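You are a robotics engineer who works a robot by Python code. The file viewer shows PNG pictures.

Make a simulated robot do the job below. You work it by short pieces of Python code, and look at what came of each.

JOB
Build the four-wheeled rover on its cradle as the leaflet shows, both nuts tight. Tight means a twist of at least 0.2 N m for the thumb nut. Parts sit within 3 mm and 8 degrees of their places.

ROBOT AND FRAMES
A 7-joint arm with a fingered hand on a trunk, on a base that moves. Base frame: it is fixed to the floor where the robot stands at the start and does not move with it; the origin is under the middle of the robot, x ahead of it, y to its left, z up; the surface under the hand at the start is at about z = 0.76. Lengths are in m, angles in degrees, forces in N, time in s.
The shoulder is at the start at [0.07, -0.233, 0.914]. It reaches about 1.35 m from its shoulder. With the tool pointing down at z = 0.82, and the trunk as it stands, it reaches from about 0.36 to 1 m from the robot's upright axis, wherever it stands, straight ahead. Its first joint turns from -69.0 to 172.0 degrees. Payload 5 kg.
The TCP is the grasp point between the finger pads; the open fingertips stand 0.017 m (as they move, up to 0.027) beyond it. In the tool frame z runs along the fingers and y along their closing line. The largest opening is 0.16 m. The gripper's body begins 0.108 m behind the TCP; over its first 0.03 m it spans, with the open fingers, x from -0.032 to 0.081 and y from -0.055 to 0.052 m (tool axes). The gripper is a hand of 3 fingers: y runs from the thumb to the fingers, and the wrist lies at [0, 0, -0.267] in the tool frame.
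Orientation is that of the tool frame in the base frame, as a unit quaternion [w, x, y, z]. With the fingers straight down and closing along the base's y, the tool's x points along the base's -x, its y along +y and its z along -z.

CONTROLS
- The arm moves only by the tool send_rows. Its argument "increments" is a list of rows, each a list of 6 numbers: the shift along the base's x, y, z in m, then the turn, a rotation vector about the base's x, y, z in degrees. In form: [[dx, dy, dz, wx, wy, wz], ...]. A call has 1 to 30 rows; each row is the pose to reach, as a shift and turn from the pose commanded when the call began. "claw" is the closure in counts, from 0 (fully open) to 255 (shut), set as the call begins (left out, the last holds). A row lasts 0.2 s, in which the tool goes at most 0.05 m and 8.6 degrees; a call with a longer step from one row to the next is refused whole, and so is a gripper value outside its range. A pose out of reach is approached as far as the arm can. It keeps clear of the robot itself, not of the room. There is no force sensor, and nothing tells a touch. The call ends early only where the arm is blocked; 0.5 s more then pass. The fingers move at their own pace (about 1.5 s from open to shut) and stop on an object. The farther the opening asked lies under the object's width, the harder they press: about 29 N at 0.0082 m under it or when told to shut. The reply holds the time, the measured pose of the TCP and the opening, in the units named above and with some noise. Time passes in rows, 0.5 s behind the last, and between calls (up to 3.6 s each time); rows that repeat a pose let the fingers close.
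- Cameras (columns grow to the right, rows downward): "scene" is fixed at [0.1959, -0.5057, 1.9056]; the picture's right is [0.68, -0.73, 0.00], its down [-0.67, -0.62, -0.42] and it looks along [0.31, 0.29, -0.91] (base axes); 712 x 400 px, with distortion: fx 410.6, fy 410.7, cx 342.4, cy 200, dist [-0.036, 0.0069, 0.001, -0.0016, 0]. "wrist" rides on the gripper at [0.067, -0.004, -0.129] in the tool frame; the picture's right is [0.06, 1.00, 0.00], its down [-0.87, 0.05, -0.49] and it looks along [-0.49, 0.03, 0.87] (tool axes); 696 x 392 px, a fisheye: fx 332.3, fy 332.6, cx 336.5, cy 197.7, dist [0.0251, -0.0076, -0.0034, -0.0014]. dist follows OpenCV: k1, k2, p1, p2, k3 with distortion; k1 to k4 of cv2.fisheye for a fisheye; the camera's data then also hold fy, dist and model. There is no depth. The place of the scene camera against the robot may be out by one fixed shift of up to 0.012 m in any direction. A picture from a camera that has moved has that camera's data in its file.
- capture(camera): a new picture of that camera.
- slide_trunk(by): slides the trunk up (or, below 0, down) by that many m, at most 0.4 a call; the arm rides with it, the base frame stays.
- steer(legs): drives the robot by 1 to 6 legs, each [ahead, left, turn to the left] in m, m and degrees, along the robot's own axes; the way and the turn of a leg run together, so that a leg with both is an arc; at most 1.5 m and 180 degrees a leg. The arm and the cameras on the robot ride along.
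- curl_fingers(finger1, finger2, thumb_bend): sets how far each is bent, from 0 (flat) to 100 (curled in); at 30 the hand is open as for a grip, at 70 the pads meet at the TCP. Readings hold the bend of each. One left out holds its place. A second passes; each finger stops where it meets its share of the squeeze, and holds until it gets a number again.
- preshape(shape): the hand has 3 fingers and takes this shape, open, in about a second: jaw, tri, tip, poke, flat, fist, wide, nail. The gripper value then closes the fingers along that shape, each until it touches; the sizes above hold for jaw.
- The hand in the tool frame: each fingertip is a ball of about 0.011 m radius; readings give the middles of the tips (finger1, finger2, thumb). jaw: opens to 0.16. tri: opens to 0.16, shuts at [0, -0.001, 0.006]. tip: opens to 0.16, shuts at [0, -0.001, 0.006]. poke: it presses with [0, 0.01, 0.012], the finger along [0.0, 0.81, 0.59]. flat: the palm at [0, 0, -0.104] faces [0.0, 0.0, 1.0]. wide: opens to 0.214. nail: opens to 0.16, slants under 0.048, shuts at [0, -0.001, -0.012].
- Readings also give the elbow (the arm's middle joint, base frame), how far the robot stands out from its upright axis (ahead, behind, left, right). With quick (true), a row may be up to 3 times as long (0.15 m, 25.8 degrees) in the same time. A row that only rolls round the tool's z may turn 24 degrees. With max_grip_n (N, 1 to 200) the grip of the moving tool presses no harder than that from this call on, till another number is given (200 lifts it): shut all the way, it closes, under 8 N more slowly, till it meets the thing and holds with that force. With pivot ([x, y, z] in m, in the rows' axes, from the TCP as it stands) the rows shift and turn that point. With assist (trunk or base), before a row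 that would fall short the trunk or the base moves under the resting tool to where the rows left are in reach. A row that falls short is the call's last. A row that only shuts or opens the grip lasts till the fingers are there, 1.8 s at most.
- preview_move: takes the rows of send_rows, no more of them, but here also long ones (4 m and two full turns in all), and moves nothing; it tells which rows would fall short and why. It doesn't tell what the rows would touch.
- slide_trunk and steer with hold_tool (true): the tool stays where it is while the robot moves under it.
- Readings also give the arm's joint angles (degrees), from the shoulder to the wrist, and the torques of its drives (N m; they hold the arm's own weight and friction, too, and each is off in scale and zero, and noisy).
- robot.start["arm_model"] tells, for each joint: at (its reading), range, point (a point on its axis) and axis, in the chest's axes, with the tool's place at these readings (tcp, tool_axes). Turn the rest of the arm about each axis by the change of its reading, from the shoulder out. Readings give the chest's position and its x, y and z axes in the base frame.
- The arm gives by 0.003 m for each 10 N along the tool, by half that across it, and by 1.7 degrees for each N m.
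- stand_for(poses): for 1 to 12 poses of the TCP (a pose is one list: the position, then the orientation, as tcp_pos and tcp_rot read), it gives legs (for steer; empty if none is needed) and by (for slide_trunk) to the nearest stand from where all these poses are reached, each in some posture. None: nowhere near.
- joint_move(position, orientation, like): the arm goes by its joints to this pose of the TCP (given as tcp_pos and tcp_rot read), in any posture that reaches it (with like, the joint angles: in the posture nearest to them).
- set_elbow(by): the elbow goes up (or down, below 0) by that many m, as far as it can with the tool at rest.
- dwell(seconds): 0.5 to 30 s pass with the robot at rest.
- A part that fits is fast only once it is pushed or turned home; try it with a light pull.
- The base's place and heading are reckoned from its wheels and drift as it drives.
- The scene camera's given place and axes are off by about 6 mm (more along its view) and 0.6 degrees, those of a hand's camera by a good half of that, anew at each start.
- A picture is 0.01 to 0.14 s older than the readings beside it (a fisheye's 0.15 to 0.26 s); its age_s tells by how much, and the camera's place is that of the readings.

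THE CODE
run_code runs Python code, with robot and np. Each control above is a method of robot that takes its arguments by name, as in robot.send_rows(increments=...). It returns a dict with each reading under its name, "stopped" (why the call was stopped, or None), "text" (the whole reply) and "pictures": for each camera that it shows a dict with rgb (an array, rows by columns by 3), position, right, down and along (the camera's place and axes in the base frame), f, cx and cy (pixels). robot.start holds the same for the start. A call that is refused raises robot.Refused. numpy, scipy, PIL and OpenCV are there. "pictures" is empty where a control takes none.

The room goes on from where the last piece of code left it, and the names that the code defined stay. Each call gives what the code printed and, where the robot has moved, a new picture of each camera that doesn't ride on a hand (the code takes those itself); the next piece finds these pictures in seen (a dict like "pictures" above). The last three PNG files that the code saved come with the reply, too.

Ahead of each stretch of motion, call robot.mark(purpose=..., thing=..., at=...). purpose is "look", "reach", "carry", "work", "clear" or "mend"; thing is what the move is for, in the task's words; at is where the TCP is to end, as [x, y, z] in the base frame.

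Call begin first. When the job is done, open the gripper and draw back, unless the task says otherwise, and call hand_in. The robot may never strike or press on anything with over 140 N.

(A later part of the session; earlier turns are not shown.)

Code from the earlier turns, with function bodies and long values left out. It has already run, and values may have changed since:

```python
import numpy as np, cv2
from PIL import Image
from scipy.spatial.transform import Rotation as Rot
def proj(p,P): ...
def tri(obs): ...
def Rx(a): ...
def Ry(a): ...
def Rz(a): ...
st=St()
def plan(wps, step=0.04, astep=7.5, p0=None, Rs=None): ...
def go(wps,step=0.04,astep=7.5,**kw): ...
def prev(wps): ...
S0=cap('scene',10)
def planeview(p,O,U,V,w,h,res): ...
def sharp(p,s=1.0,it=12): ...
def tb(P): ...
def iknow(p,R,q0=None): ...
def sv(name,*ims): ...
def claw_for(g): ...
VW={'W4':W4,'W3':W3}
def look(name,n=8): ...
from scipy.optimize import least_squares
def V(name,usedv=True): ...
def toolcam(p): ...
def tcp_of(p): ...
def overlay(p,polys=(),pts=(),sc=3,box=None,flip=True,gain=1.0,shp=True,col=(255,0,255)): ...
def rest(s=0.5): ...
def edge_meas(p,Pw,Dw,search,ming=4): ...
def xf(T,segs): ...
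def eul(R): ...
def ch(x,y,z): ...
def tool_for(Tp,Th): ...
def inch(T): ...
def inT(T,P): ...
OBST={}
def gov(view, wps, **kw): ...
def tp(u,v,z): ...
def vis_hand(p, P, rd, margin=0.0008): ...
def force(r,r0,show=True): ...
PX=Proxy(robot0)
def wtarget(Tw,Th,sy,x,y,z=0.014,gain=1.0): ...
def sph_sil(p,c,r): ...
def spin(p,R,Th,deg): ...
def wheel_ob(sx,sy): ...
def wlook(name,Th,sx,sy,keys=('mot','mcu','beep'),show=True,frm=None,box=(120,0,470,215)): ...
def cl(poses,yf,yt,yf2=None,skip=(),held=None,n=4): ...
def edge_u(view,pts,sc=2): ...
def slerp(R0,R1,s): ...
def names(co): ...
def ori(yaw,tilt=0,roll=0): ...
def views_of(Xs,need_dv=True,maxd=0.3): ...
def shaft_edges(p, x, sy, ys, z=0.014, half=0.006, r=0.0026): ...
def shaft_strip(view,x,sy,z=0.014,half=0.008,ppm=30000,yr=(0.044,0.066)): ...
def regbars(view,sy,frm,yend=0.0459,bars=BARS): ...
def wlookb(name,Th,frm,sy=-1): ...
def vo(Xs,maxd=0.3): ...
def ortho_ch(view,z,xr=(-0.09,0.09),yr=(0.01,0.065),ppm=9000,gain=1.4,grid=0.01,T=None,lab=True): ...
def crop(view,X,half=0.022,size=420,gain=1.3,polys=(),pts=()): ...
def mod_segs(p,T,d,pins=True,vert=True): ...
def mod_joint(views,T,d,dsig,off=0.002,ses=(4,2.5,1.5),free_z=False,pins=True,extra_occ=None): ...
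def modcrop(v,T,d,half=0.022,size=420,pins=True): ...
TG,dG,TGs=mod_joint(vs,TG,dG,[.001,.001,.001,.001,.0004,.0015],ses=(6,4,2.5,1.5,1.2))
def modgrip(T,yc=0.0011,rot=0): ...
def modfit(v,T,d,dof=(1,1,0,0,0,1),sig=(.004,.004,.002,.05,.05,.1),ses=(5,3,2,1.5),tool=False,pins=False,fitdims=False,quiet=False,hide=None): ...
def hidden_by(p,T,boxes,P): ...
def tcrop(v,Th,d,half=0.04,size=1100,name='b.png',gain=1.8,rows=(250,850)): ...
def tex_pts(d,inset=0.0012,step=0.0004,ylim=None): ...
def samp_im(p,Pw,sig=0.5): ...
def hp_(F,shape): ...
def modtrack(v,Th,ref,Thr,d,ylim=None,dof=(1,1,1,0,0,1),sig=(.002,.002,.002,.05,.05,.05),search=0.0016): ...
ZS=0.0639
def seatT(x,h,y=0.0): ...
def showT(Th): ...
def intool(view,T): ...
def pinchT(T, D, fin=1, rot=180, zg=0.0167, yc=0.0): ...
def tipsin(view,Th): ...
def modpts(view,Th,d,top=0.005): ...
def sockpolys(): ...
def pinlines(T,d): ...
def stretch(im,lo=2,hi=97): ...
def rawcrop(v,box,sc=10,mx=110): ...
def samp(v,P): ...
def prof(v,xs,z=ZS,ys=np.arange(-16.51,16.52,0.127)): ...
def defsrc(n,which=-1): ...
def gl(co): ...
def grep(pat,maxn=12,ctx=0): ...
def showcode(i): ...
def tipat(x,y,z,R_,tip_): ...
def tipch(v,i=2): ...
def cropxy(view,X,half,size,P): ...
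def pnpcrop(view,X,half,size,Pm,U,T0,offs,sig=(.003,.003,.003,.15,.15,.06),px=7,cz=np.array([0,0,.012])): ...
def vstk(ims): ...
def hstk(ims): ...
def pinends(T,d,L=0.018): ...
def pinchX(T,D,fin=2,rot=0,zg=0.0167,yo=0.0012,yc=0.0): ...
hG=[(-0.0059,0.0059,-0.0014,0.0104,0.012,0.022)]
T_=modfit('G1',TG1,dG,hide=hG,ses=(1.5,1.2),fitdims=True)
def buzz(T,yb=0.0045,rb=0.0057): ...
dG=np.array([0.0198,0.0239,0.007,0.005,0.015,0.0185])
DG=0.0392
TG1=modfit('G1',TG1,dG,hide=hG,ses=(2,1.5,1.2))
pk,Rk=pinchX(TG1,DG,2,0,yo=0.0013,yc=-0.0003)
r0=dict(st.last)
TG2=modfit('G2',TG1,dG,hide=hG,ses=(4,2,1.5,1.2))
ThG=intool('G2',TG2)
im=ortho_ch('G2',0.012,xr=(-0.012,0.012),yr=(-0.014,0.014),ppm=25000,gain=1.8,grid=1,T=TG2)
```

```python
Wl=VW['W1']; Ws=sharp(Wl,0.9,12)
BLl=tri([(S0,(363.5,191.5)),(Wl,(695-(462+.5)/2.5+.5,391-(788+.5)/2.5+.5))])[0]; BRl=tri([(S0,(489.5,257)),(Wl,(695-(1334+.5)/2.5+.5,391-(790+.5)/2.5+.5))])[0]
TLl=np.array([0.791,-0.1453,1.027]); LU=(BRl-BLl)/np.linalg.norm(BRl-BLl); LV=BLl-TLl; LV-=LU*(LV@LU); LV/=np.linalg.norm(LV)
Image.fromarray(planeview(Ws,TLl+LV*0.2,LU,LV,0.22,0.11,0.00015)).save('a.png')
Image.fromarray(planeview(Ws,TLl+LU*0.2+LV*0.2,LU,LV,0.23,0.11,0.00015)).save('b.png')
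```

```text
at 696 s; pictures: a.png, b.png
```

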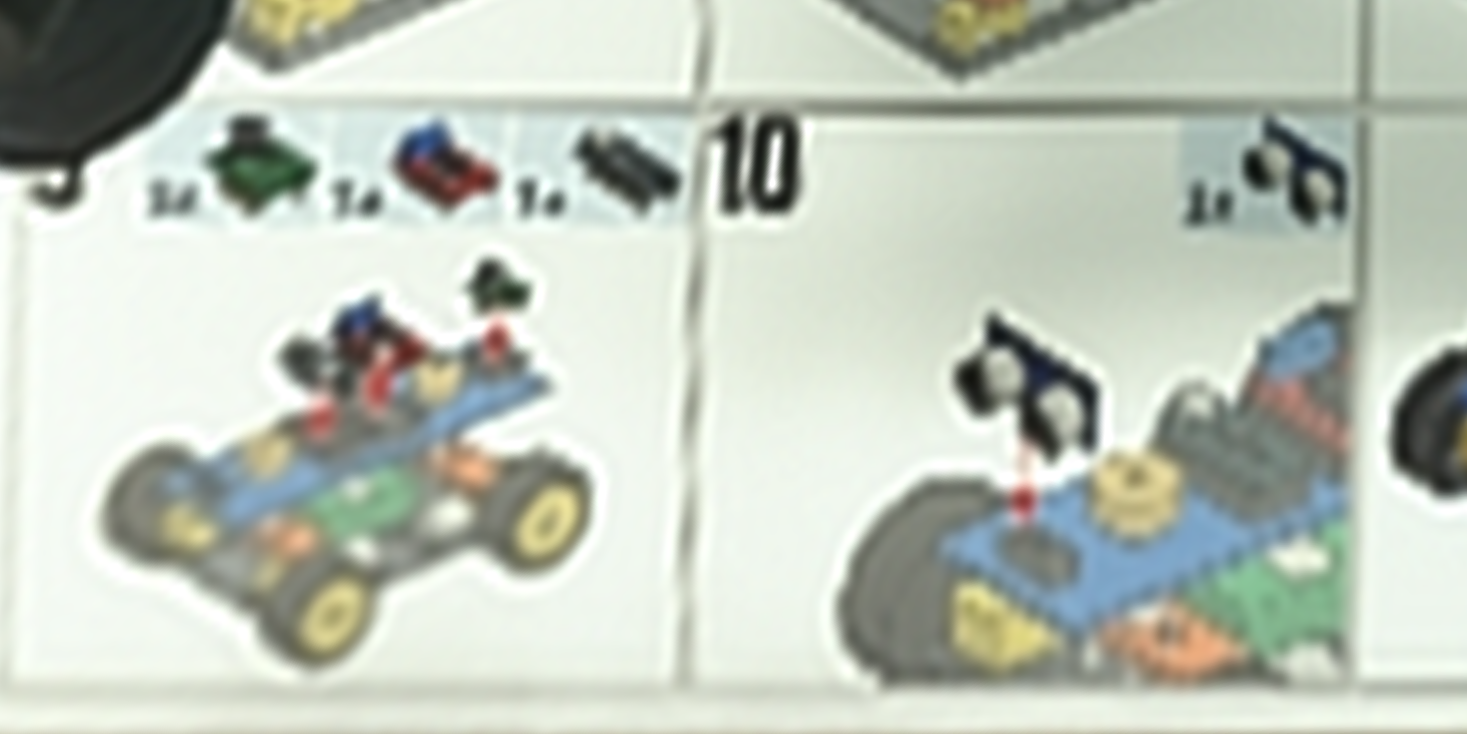

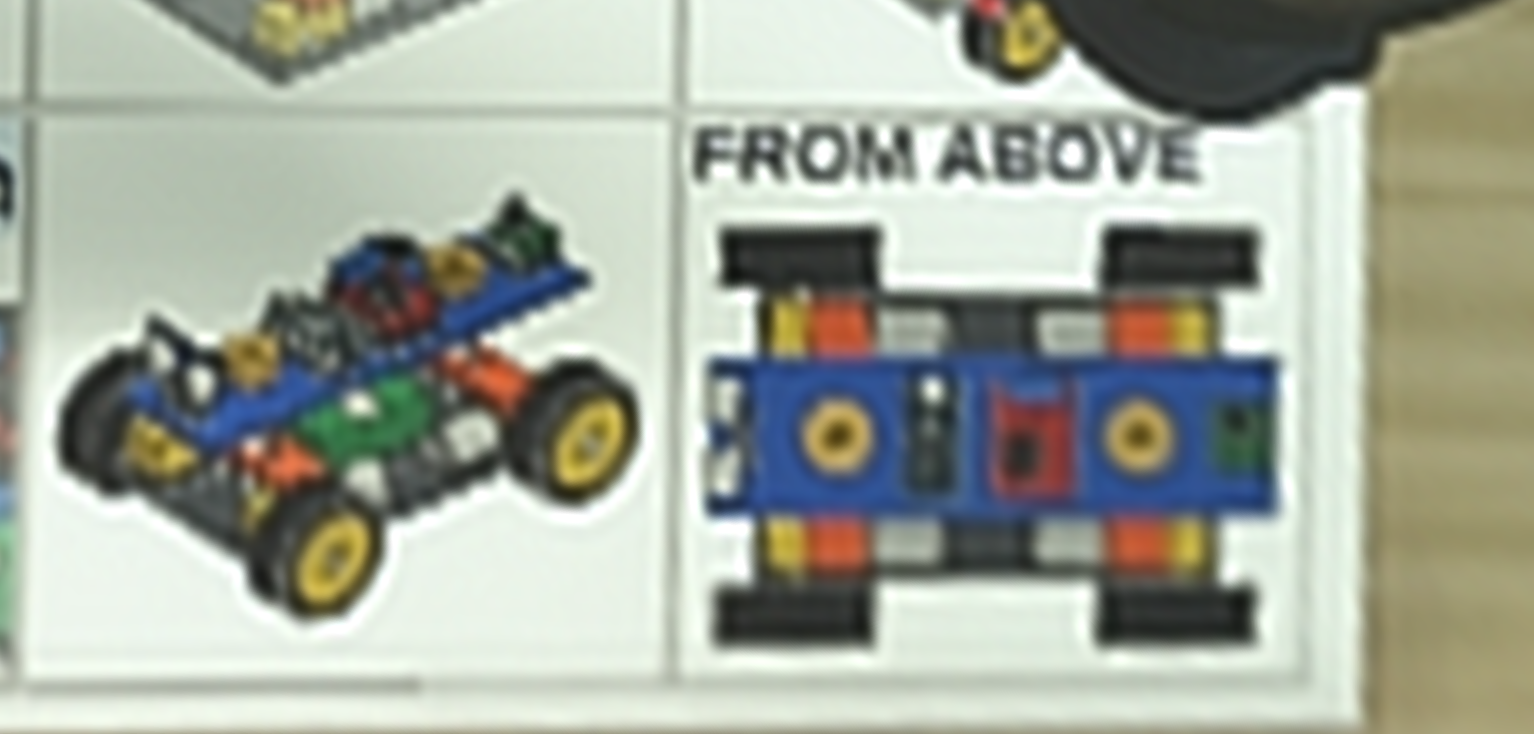

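```python
t2,R2=tcp_of(V('G2')); tips=np.array(r0['fingertips']); mid=t2+R2@(tips[1]+tips[2])/2
Q=TG2[1]@Ry(2.0)@Rx(-3.0)@TG2[1].T
newmid=TG2[0]+TG2[1]@[0.0,0.0013,0.0106]
Rn=Q@R2; pn=newmid-Rn@(tips[1]+tips[2])/2
print([np.round(TG2[1].T@(pn+Rn@X-TG2[0])*1000,1) for X in tips])
gov('G2',[(pn+[0,0,0.0018],Rn),(pn,Rn),(pn,Rn)]); look('G3'); force(st.last,r0)
TG3=modfit('G3',TG2,dG,hide=hG,ses=(4,2,1.5,1.2)); ThG=intool('G3',TG3); tipsin('G3',ThG); print(st.last['fingertips'],st.last['bend'])
tcrop('G3',ThG,dG,half=0.04,rows=(150,950))
```

```text
[array([-15.5, -29.3,  11.1]), array([-26.5,  -2. ,  10.5]), array([26.5,  4.6, 10.7])]
t 696.8 tcp [0.3232, -0.1656, 0.7792] err mm [2.8 0.4 0.7] deg [ 0.1 -0.4  0.2] gap 0.0273 stopped None
  F(chassis axes) [-1.7 -1.  -5.7] resid [ 0.82 -0.46 -0.22 -0.64 -0.01  0.13 -0.06]
 mod G3 n 59 / 159 d [ 0.6  0.3 -3.4] sd [0.09 0.06 8.57] edges [-0.14, 0.05, 0.63, 0.12, 0.83, -0.58]
  in tool [-6.5  0.4 19.6] yaw 112.6 up [1.8 2.5]
  tips in part [[-14.6, -28.7, 14.4], [-25.5, -1.3, 13.8], [27.5, 5.1, 14.3]]
[[0.0149, 0.0255, 0.007], [-0.0146, 0.0251, 0.0066], [-0.0001, -0.0263, 0.0044]] [63.0, 63.0, 63.0]
at 697 s; pictures: scene, b.png
```

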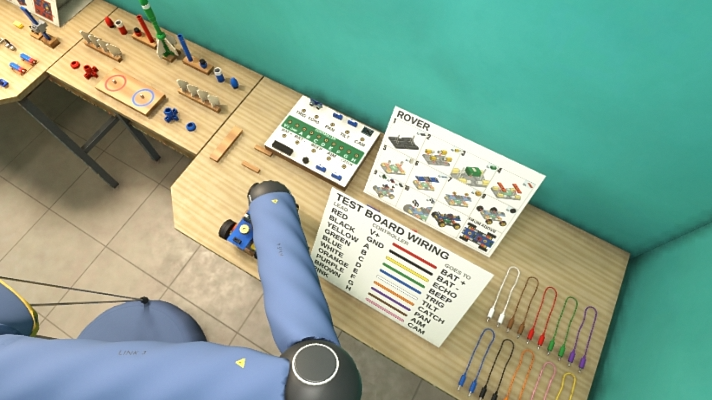

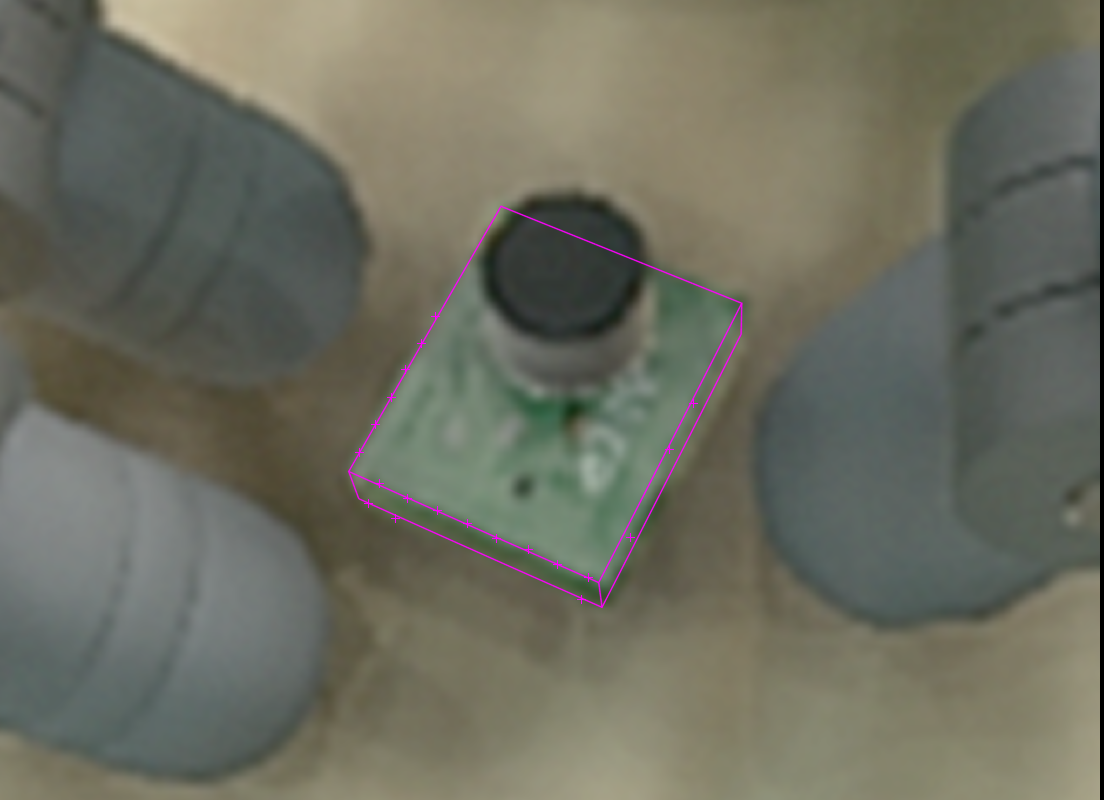

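```python
r=PX.curl_fingers(finger2=69,thumb_bend=69); st.last=r; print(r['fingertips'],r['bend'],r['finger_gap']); look('G4'); force(r,r0)
print(defsrc('tex_pts'))
T_=modfit('G4',ThG,dG,dof=(1,1,0,0,0,1),tool=True,hide=hG,ses=(4,2,1.5,1.2)); showT(T_); tipsin('G4',T_); ThG4=T_
tcrop('G4',T_,dG,half=0.04,rows=(150,950))
```

```text
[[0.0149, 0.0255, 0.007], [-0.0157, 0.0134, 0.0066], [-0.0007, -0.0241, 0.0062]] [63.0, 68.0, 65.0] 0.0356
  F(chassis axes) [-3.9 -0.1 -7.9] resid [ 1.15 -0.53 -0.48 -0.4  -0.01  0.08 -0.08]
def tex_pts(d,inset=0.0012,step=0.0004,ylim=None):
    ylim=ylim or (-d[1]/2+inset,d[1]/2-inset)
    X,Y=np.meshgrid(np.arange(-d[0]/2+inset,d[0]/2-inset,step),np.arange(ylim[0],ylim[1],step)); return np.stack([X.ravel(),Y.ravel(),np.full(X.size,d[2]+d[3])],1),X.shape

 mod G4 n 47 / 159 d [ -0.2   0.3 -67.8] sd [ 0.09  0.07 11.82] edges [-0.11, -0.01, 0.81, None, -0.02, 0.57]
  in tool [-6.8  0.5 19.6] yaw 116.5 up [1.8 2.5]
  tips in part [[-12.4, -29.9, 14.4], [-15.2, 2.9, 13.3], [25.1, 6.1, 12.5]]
at 699 s; pictures: scene, b.png
```

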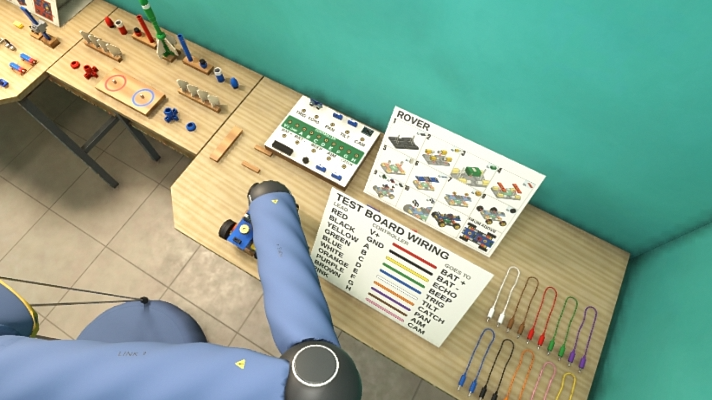

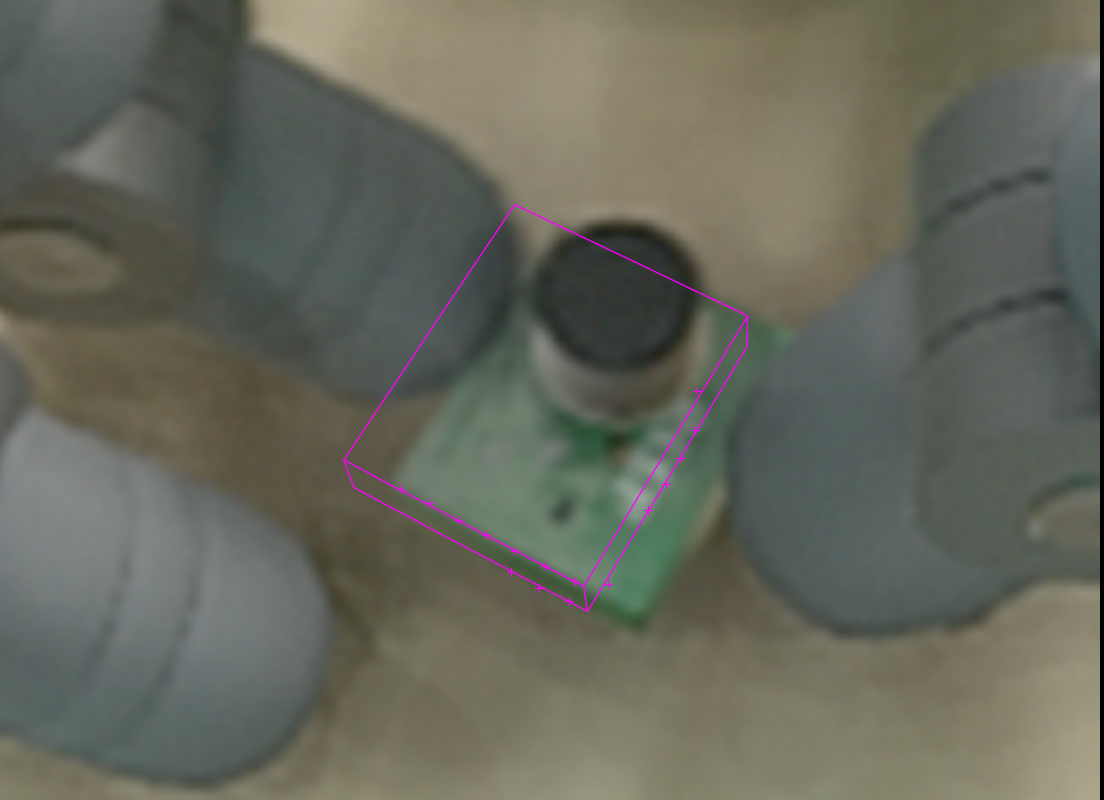

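```python
T_=(ThG[0]+ThG[1]@[0.0046,0.0002,0],ThG[1]@Rz(-3))
ThG4=modfit('G4',T_,dG,dof=(1,1,0,0,0,1),tool=True,hide=hG,ses=(3,2,1.5,1.2)); showT(ThG4); tipsin('G4',ThG4)
tcrop('G4',ThG4,dG,half=0.03,rows=(100,1000))
```

```text
mod G4 n 59 / 159 d [ -0.4  -0.2 -19.4] sd [0.1  0.05 8.88] edges [-0.1, 0.0, 0.43, 0.98, -0.04, 0.04]
  in tool [-4.8 -3.5 19.5] yaw 116.7 up [1.8 2.5]
  tips in part [[-16.7, -30.0, 14.4], [-19.6, 2.8, 13.3], [20.6, 6.2, 12.5]]
at 699 s; pictures: b.png
```

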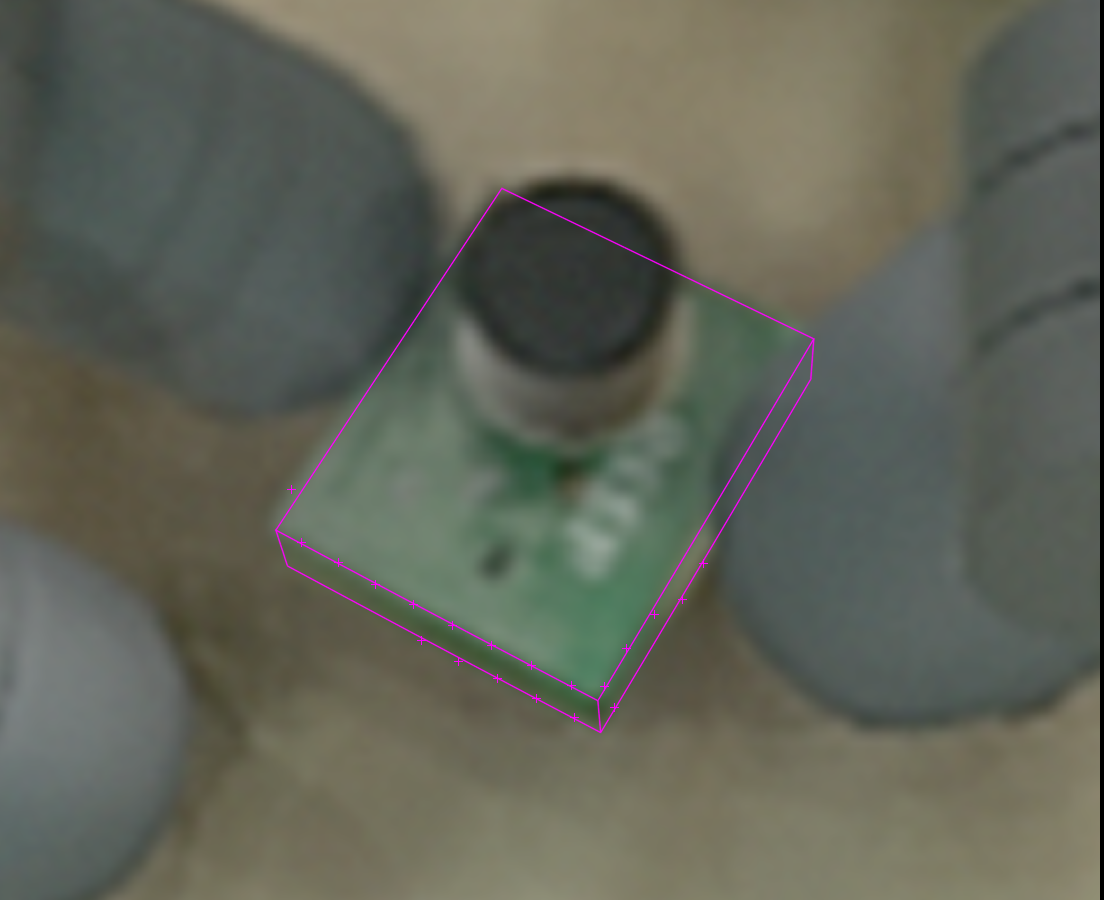

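```python
PX.mark(purpose='carry',thing='green beeper module to the BEEP socket',at=ch(0.0916,0,0.082).tolist())
go([(st.p+[0,0,0.003],None,0.00075),(st.p+[0,0,0.009],None,0.002)]); look('G5'); print(st.last['fingertips'],st.last['bend'],st.last['clock'])
GY=(-0.0108,-0.001)
ThG5=modtrack('G5',ThG4,'G4',ThG4,dG,GY,search=0.0032); tipsin('G5',ThG5)
T_=modfit('G5',ThG5,dG,dof=(1,1,0,0,0,1),tool=True,hide=hG,ses=(3,2,1.5,1.2)); showT(T_)
tcrop('G5',ThG5,dG,half=0.03,rows=(100,1000))
```

```text
t 700.3 tcp [0.3232, -0.1662, 0.7855] err mm [ 2.8 -0.2 -2. ] deg [ 0.1 -0.1  0.1] gap 0.0362 stopped None
[[0.0149, 0.0255, 0.007], [-0.0145, 0.0121, 0.0059], [-0.0007, -0.0241, 0.0062]] [63.0, 69.0, 65.0] 700.3
 track G5 cost 33.4 d [ 0.97  0.01 -0.04  9.85] sd [ 0.47  0.61  1.66 29.9 ]
  in tool [-4.4 -4.3 19.5] yaw 116.2 up [1.8 2.5]
  tips in part [[-18.0, -29.8, 14.4], [-18.9, 2.5, 14.0], [19.7, 6.0, 12.6]]
 mod G5 n 42 / 159 d [-0.6  0.7 -4.4] sd [ 0.13  0.09 15.62] edges [0.03, -0.74, -0.8, -0.31, 0.03, -0.05]
  in tool [-5.3 -4.1 19.5] yaw 116.4 up [1.8 2.5]
at 700 s; pictures: scene, b.png
```

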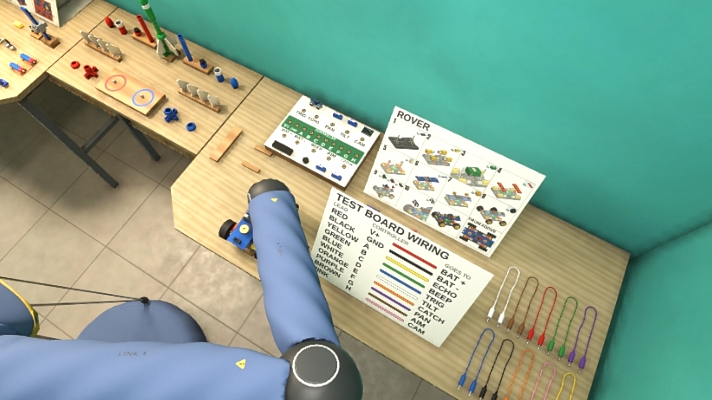

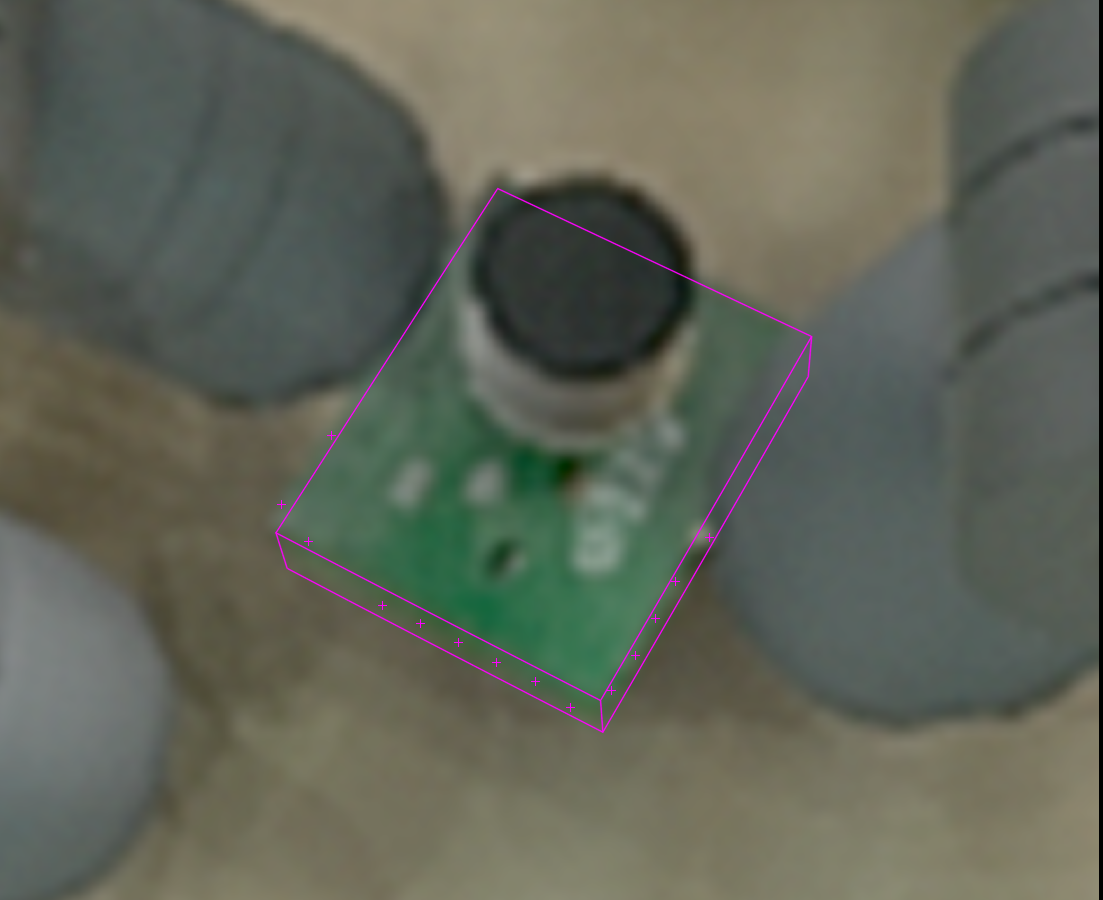

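```python
rest(2.0); look('G6',n=16); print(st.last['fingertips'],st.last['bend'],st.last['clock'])
def tc(v,Th,half=0.024,size=600,gain=2.0,polys=()):
    t,Rv_=tcp_of(V(v)); T=(t+Rv_@Th[0],Rv_@Th[1]); return crop(v,T[0]+T[1]@[0,0,.012],half,size,gain=gain,polys=[inT((t,Rv_),q) for q in polys])
sv('a.png',vstk([hstk([tc('G3',ThG4),tc('G4',ThG4)]),hstk([tc('G5',ThG4),tc('G6',ThG4)])]))
print(defsrc('edge_meas')); print(defsrc('hidden_by'))
```

```text
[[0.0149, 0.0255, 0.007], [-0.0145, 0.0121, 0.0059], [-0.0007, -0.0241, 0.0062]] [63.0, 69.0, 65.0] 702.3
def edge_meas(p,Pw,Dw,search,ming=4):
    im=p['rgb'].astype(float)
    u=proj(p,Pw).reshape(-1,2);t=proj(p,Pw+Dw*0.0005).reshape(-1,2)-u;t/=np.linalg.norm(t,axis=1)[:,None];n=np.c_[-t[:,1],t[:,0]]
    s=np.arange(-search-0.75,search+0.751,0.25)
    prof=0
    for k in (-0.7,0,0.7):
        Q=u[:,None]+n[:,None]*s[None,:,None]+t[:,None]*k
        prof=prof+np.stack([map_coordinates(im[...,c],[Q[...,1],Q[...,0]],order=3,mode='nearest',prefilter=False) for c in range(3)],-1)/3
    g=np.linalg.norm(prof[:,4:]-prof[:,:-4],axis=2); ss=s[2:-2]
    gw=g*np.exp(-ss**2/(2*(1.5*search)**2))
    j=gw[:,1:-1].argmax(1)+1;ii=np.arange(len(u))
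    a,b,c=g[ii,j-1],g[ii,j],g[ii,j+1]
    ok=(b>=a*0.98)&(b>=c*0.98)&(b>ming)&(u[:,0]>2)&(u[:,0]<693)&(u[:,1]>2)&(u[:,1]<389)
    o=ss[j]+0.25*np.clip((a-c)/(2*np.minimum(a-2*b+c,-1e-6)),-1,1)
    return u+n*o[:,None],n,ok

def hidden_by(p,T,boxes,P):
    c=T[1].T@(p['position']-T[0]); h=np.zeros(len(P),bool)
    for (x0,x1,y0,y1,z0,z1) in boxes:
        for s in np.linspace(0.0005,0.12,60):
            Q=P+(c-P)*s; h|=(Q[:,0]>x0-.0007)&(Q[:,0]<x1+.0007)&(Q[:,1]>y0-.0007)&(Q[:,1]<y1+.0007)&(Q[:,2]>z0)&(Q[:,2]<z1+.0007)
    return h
at 702 s; pictures: scene, a.png
```

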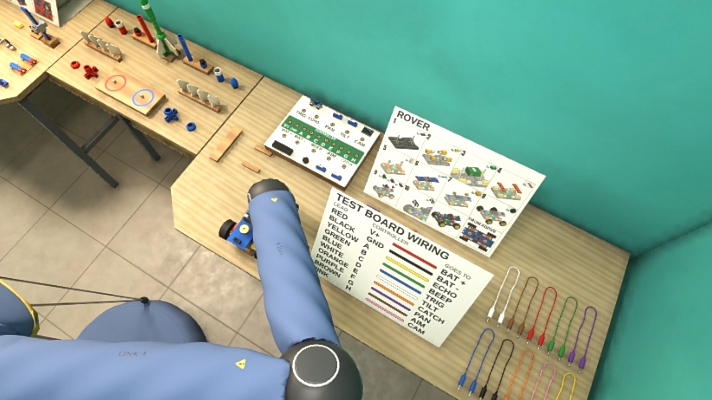

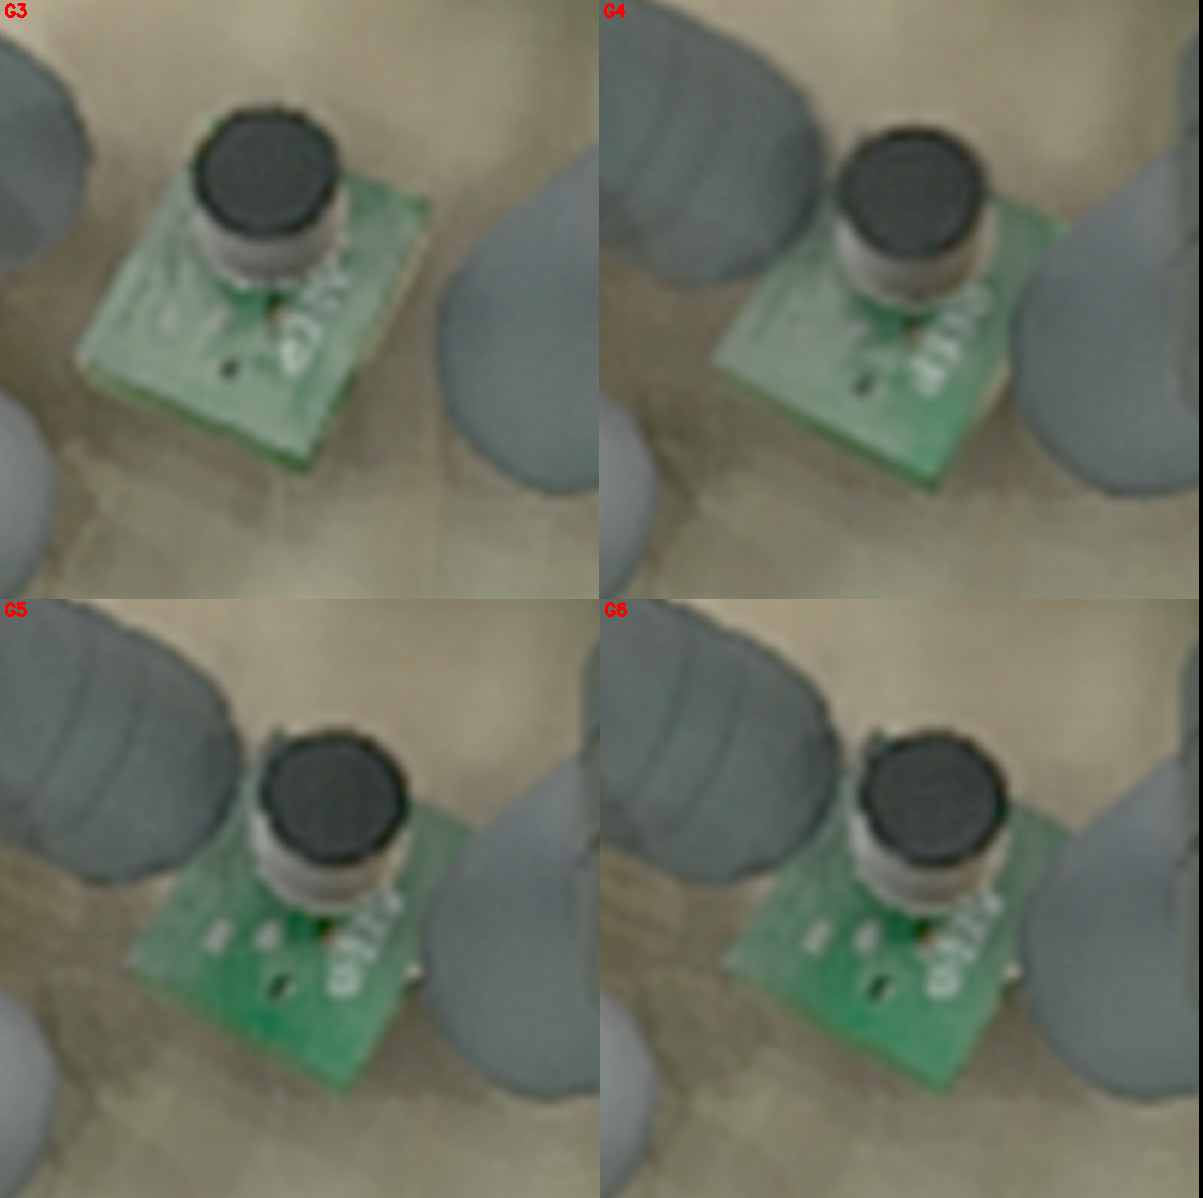

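```python
def genfit(v,T,segf,dof=(1,1,1,1,1,1),sig=(.002,.002,.001,.08,.08,.05),ses=(2.5,1.5,1.2),par=None,psig=None,tool=True,cz=np.array([0,0,.012]),ming=5,quiet=False,hidef=None,handpad=0.0003):
    # segf(p,T,par)->(P,D,I) in the part's frame
    p=toolcam(VW[v]) if tool else V(v); pv_=V(v); t_,R_=tcp_of(pv_); idx=np.where(dof)[0]; n_=len(idx)
    par=np.zeros(0) if par is None else np.array(par,float); fr=np.zeros(0,int) if psig is None else np.where(np.array(psig)>0)[0]
    sg=np.r_[np.array(sig)[idx],np.array(psig)[fr] if len(fr) else []]; x=np.zeros(len(sg))
    def TT(x):
        e=np.zeros(6); e[idx]=x[:n_]; Q=T[1]@Rot.from_rotvec(e[3:]).as_matrix(); return (T[0]+T[1]@(cz+e[:3])-Q@cz,Q)
    def PP(x):
        q=par.copy(); q[fr]+=x[n_:]; return q
    for se in ses:
        Ti=TT(x); P,Dd,I=segf(p,Ti,PP(x)); Pw=inT(Ti,P)
        m,nn,ok=edge_meas(p,Pw,Dd@Ti[1].T,se,ming=ming); ok&=vis_hand(pv_,inT((t_,R_),Pw) if tool else Pw,VW[v]['rd'],handpad)
        if hidef is not None: ok&=~hidef(p,Ti,P,I)
        def res(x):
            e=((proj(p,inT(TT(x),segf(p,Ti,PP(x))[0][ok])).reshape(-1,2)-m[ok])*nn[ok]).sum(1)/(0.3*max(1,se/2)); return np.r_[0.6*np.sign(e)*np.sqrt(np.log1p(e*e)),x/sg]
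        s=least_squares(res,x,x_scale=sg); x=s.x
    e=((proj(p,inT(TT(x),segf(p,Ti,PP(x))[0])).reshape(-1,2)-m)*nn).sum(1); st.mp=m[ok]
    if not quiet: print(' fit',v,'n',ok.sum(),'/',len(ok),'d',np.round(x*1000,1),'sd',np.round(np.sqrt(np.diag(np.linalg.inv(s.jac.T@s.jac)))*1000,2),'edges',[round(float(np.median(e[ok&(I==k)])),2) if (ok&(I==k)).any() else None for k in range(I.max()+1)])
    return TT(x),PP(x)
def lin(a,b,n):
    a=np.array(a,float);b=np.array(b,float); return a+(b-a)*np.linspace(.04,.96,n)[:,None],np.tile((b-a)/np.linalg.norm(b-a),(n,1))
def pack(Ls): return np.vstack([l[0] for l in Ls]),np.vstack([l[1] for l in Ls]),np.concatenate([np.full(len(l[0]),i) for i,l in enumerate(Ls)])
def gsegs(p,T,q):
    W_,L_,xb,yb,rb,zb=q; a,b=W_/2,L_/2; z=0.012
    an=np.linspace(0,2*np.pi,44,endpoint=False)
    return pack([lin((-a,-b,z),(a,-b,z),22),lin((a,-b,z),(a,b,z),26),lin((a,b,z),(-a,b,z),22),lin((-a,b,z),(-a,-b,z),26),(np.c_[xb+rb*np.cos(an),yb+rb*np.sin(an),np.full(44,zb)],np.c_[-np.sin(an),np.cos(an),0*an])])
ghide=lambda p,T,P,I: hidden_by(p,T,hG,P)&(I<4)
qG=np.array([0.0198,0.0239,0,0.005,0.0057,0.0215])
for v,T_ in(('G1',intool('G1',TG1)),('G2',intool('G2',TG2)),('G3',ThG),('G4',ThG4)):
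    T_,q=genfit(v,T_,gsegs,dof=(1,1,0,0,0,1),par=qG,psig=(.0005,.0005,0,.001,.0005,.002),hidef=ghide,ming=4); showT(T_); print(np.round(q*1000,2))
    if v=='G4': ThG4=T_
```

```text
in tool [-6.5  2.6 43.8] yaw 113.0 up [0.2 0.1]
  in tool [-6.1  0.1 19.5] yaw 112.7 up [-0.  -0.2]
 fit G1 n 113 / 140 d [-0.1 -0.   8.6  0.2 -0.1 -1.4  0.1  2.6] sd [0.05 0.09 7.21 0.1  0.17 0.21 0.05 0.39] edges [0.01, -0.05, 0.0, 0.03, -0.01]
  in tool [-6.5  2.7 43.8] yaw 112.5 up [0.2 0.1]
[20.   23.78  0.    3.61  5.75 24.12]
 fit G2 n 109 / 140 d [-0.3  0.1  4.8  0.5  0.3 -1.7  0.1  2.5] sd [0.06 0.09 7.41 0.1  0.17 0.24 0.05 0.38] edges [-0.0, -0.05, -0.06, 0.02, -0.03]
  in tool [-6.3  0.4 19.5] yaw 112.4 up [-0.  -0.2]
[20.27 24.17  0.    3.3   5.83 24.04]
 fit G3 n 109 / 140 d [ 0.1  0.1 16.   0.5  0.2 -1.   0.1  1.7] sd [0.05 0.09 6.73 0.09 0.17 0.18 0.05 0.31] edges [0.03, -0.04, -0.07, 0.02, -0.01]
  in tool [-6.5  0.2 19.6] yaw 111.7 up [1.8 2.5]
[20.29 24.13  0.    4.    5.83 23.16]
 fit G4 n 88 / 140 d [-0.4  0.1  9.   0.4  0.2 -1.   0.1  1.5] sd [0.09 0.09 8.97 0.12 0.17 0.25 0.05 0.45] edges [-0.04, -0.09, -0.09, -0.0, 0.0]
  in tool [-5.1 -3.2 19.5] yaw 116.2 up [1.8 2.5]
[20.21 24.12  0.    4.01  5.82 22.96]
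at 702 s; pictures: none, as the robot has not moved
```

```python
def gsegs(p,T,q):
    W_,L_,xb,yb,rb,zb=q; a,b=W_/2,L_/2; z=0.012
    an=np.linspace(0,2*np.pi,44,endpoint=False); c=T[1].T@(p['position']-T[0]); a0=np.arctan2(c[1]-0.005,c[0]); ab=a0+np.linspace(-1.2,1.2,16)
    cir=lambda an,z:(np.c_[xb+rb*np.cos(an),yb+rb*np.sin(an),np.full(len(an),z)],np.c_[-np.sin(an),np.cos(an),0*an])
    return pack([lin((-a,-b,z),(a,-b,z),22),lin((a,-b,z),(a,b,z),26),lin((a,b,z),(-a,b,z),22),lin((-a,b,z),(-a,-b,z),26),cir(an,zb),cir(ab,z)])
def wire(segf,v,T,q,tool=True):
    P,Dd,I=segf(toolcam(VW[v]) if tool else V(v),T,q); return [inT(T,P[I==k]) for k in range(I.max()+1)]
qG=np.array([0.0201,0.0241,-0.001,0.0052,0.0058,0.021]); hG=[(-0.0069,0.0049,-0.0007,0.0111,0.012,0.021)]
res_={}
for v,T_ in(('G1',intool('G1',TG1)),('G2',intool('G2',TG2)),('G3',ThG),('G4',ThG4)):
    T_,q=genfit(v,T_,gsegs,dof=(1,1,0,0,0,1),par=qG,psig=(.0003,.0003,.001,.001,.0003,.002),hidef=ghide,ming=4); print(np.round(q*1000,2)); res_[v]=(T_,q)
qG=np.mean([res_[v][1] for v in res_],0); print(np.round(qG*1000,2))
ThG4,_=genfit('G4',res_['G4'][0],gsegs,par=qG,hidef=ghide,ming=4); showT(ThG4)
ThG6,_=genfit('G6',ThG5,gsegs,par=qG,hidef=ghide,ming=4); showT(ThG6); tipsin('G6',ThG6)
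T_,_=genfit('G5',ThG5,gsegs,par=qG,hidef=ghide,ming=4); showT(T_)
sv('a.png',hstk([tc('G4',ThG4,half=0.02,size=700,polys=wire(gsegs,'G4',ThG4,qG)),tc('G6',ThG6,half=0.02,size=700,polys=wire(gsegs,'G6',ThG6,qG))]))
```

```text
in tool [-6.5  2.6 43.8] yaw 113.0 up [0.2 0.1]
  in tool [-6.1  0.1 19.5] yaw 112.7 up [-0.  -0.2]
 fit G1 n 118 / 156 d [-0.1  0.   5.9 -0.1 -0.2  0.   0.   0.1 -0.7] sd [0.06 0.09 7.92 0.11 0.16 0.14 0.2  0.06 0.43] edges [0.02, 0.0, 0.1, 0.04, -0.01, 0.16]
[20.01 23.9  -0.98  5.2   5.9  20.31]
 fit G2 n 118 / 156 d [-0.3  0.1  3.9  0.2  0.1 -0.4  0.7  0.2 -1.8] sd [0.07 0.08 8.22 0.1  0.15 0.14 0.15 0.05 0.27] edges [-0.01, -0.0, -0.03, 0.01, -0.06, 0.12]
[20.29 24.19 -1.36  5.86  6.02 19.16]
 fit G3 n 121 / 156 d [ 0.1  0.2 15.3  0.2  0.1  0.5 -0.4  0.1  0.5] sd [0.05 0.08 6.82 0.09 0.15 0.12 0.16 0.05 0.33] edges [0.03, -0.03, -0.08, 0.0, 0.01, -0.23]
[20.28 24.18 -0.52  4.77  5.91 21.47]
 fit G4 n 94 / 156 d [ 0.1  0.  -4.9  0.1  0.1  0.5 -0.6  0.1  0.5] sd [0.11 0.08 9.08 0.13 0.15 0.18 0.16 0.05 0.33] edges [-0.03, -0.03, -0.07, -0.02, 0.02, -0.09]
[20.24 24.19 -0.53  4.58  5.9  21.55]
[20.21 24.11 -0.85  5.1   5.93 20.62]
 fit G4 n 98 / 156 d [-0.2  0.1 -0.3  9.2 27.4 12.5] sd [ 0.15  0.17  0.4  12.7  15.93 10.63] edges [-0.04, 0.08, -0.23, 0.07, 0.01, -0.58]
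  in tool [-5.5 -2.9 19.8] yaw 115.7 up [3.  1.3]
 fit G6 n 89 / 156 d [-0.   0.1  0.3 -3.3 60.6  2. ] sd [ 0.15  0.21  0.47 14.08 17.02 11.31] edges [0.03, -0.01, -0.14, -0.08, 0.08, -0.49]
  in tool [-4.8 -3.7 19.2] yaw 115.9 up [ 3.2 -0.7]
  tips in part [[-18.1, -29.9, 12.9], [-18.9, 2.4, 12.6], [19.7, 5.8, 13.5]]
 fit G5 n 87 / 156 d [  0.2  -0.5   1.2 -30.1  54.4   7. ] sd [ 0.15  0.21  0.5  15.73 15.93 10.15] edges [-0.29, 0.04, -0.82, 0.24, -0.03, -0.07]
  in tool [-3.8 -3.5 18.4] yaw 115.7 up [ 1.7 -1.1]
at 702 s; pictures: a.png
```

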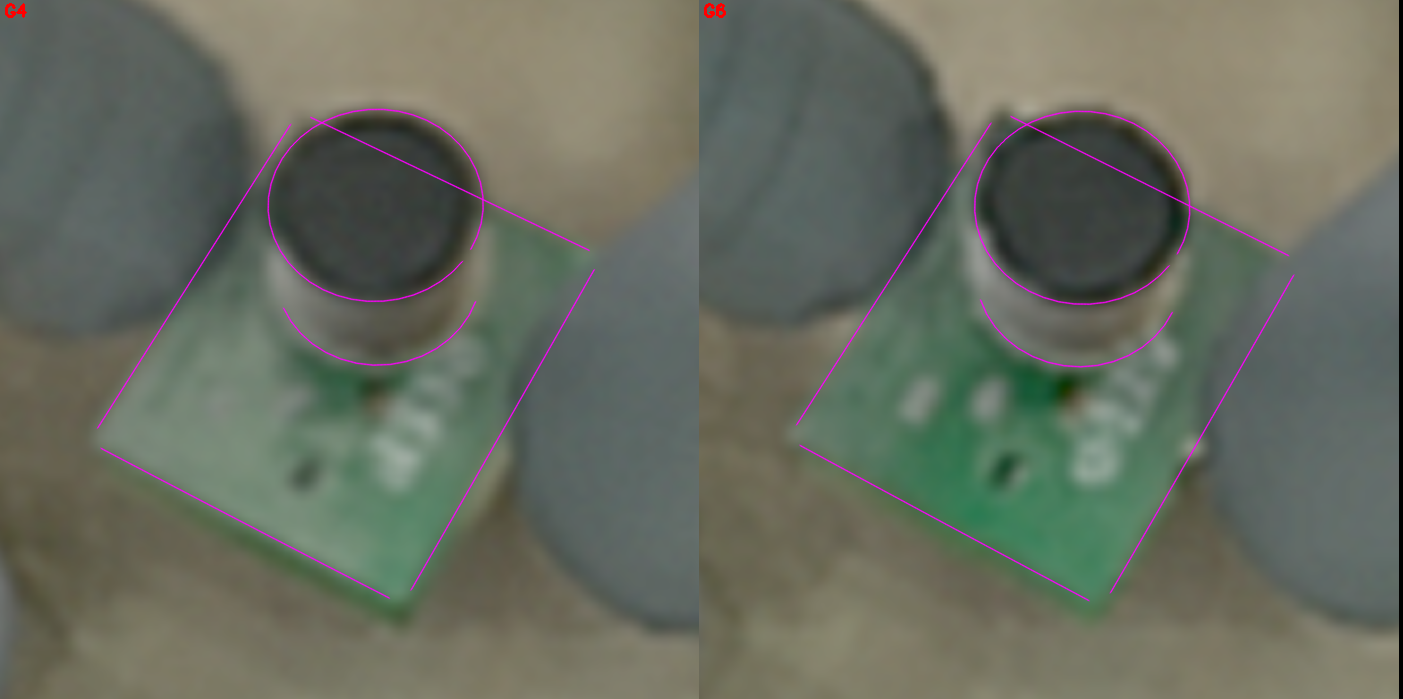

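```python
ThG7=((ThG6[0]+T_[0])/2,slerp(ThG6[1],T_[1],0.5))
XB=0.0917
def tiltT(roll,h,xr=XB+0.0075,y=0.0):
    R_=st.CH[1]@Ry(roll); return (ch(xr,y,ZS+h)-R_@[0.0075,0,0],R_)
heldG=inT(ThG7,np.array([[a*.01,b*.012,z] for a in(-1,1) for b in(-1,1) for z in(0.007,.012)]+[[a*.0075,b*.009,0] for a in(-1,1) for b in(-1,1)]))
print(defsrc('clear'))
OBST.pop('green',None)
for roll in(12,15,18):
    pm,Rm_=tool_for(tiltT(roll,-0.0015),ThG7)
    tipsC=[inch((pm+Rm_@np.array(X),Rm_))[0].tolist() for X in VW['G6']['rd']['fingertips']]
    print(roll,cl([(pm,Rm_)],0.0255,0.0241,yf2=0.0121,n=4),iknow(pm,Rm_),tipsC)
```

```text
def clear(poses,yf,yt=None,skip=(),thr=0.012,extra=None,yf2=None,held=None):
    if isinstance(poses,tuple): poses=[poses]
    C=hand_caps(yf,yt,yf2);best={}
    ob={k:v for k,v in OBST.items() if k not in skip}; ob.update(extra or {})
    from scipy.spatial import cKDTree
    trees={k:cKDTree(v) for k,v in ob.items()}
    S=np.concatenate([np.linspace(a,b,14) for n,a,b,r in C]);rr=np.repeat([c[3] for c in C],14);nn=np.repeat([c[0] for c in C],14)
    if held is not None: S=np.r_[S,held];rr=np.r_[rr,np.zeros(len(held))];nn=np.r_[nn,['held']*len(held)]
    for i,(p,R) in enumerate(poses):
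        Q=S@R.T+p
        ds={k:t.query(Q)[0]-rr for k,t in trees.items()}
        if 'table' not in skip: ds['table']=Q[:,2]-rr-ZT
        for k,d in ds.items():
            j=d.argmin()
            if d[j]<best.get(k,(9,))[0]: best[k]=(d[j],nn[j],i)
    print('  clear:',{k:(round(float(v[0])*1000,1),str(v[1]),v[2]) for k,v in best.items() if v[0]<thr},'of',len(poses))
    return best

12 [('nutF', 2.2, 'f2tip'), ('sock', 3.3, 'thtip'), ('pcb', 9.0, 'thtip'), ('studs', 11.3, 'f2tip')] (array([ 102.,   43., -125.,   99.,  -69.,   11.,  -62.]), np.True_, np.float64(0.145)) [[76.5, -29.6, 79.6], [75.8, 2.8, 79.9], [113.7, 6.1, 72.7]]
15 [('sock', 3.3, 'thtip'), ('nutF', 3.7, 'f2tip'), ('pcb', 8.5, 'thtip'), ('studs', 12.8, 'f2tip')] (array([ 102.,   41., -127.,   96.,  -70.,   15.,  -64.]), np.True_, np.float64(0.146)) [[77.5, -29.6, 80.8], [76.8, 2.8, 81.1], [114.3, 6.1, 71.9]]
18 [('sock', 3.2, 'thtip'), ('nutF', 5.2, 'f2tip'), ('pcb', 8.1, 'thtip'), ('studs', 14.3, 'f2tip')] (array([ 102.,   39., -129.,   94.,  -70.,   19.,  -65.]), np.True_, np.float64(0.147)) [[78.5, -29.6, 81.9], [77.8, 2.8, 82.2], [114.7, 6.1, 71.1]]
at 702 s; pictures: none, as the robot has not moved
```

```python
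ROLL=14
t6,R6=tcp_of(V('G6'))
pm,Rm_=tool_for(tiltT(ROLL,0.010),ThG7); u6=tb(t6)
wps=[(t6+[0,0,0.02],None,0.012),(tp(u6[0]+0.015,u6[1]+0.004,0.87),slerp(R6,Rm_,0.25),0.033),(tp(0.36,-0.175,0.912),slerp(R6,Rm_,0.65),0.035),(pm+[0,0,0.012]-st.CH[1]@[0.006,0.008,0],Rm_,0.035),(pm,Rm_,0.012)]
P_=plan(wps,p0=t6,Rs=R6); print(len(P_)); c_=cl(plan([(w_[0],w_[1],0.008) for w_ in wps],p0=t6,Rs=R6),0.0255,0.0241,yf2=0.0121,held=heldG,n=5,skip=('table',)); print(c_)
rr=prev(wps)
if 'every row is in reach' in rr and c_[0][1]>6:
    gov('G6',wps); rest(); look('G7',n=12); print(st.last['fingertips'],st.last['joint angles'])
    ThG8,_=genfit('G7',ThG7,gsegs,par=qG,hidef=ghide,ming=4); showT(ThG8); tipsin('G7',ThG8)
    sv('a.png',overlay(V('G7'),sockpolys(),sc=2,gain=1.2))
    sv('b.png',tc('G7',ThG8,half=0.03,size=1100,polys=wire(gsegs,'G7',ThG8,qG)))
```

```text
13
[('sock', 9.7, 'held'), ('nutF', 12.9, 'f2tip'), ('pcb', 18.2, 'held'), ('studs', 19.9, 'f2tip'), ('wFR', 22.6, 'f2tip')]
every row is in reach
fingertips at the last pose, as now bent (base frame): [[0.44, -0.052, 0.892], [0.431, -0.02, 0.892], [0.468, -0.01, 0.884]]
t 705.5 tcp [0.4491, -0.0206, 0.8965] err mm [ 3.1 -0.7 -1.9] deg [-0.  -0.1  0.1] gap 0.0362 stopped None
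[[0.0153, 0.0236, 0.0066], [-0.0145, 0.0121, 0.0059], [-0.0007, -0.0241, 0.0062]] [102.3, 42.8, -123.7, 98.3, -72.3, 13.6, -63.2]
 fit G7 n 80 / 156 d [ 0.2  0.2  0.5 -4.7 -3.3 13. ] sd [ 0.15  0.23  0.53 13.59 15.85 10.22] edges [-0.21, -0.1, 0.13, 0.11, 0.02, 0.12]
  in tool [-4.3 -3.9 18.3] yaw 115.0 up [ 2.1 -0.9]
  tips in part [[-16.9, -29.1, 12.0], [-19.1, 2.8, 11.8], [19.5, 5.6, 12.6]]
at 706 s; pictures: scene, a.png, b.png
```

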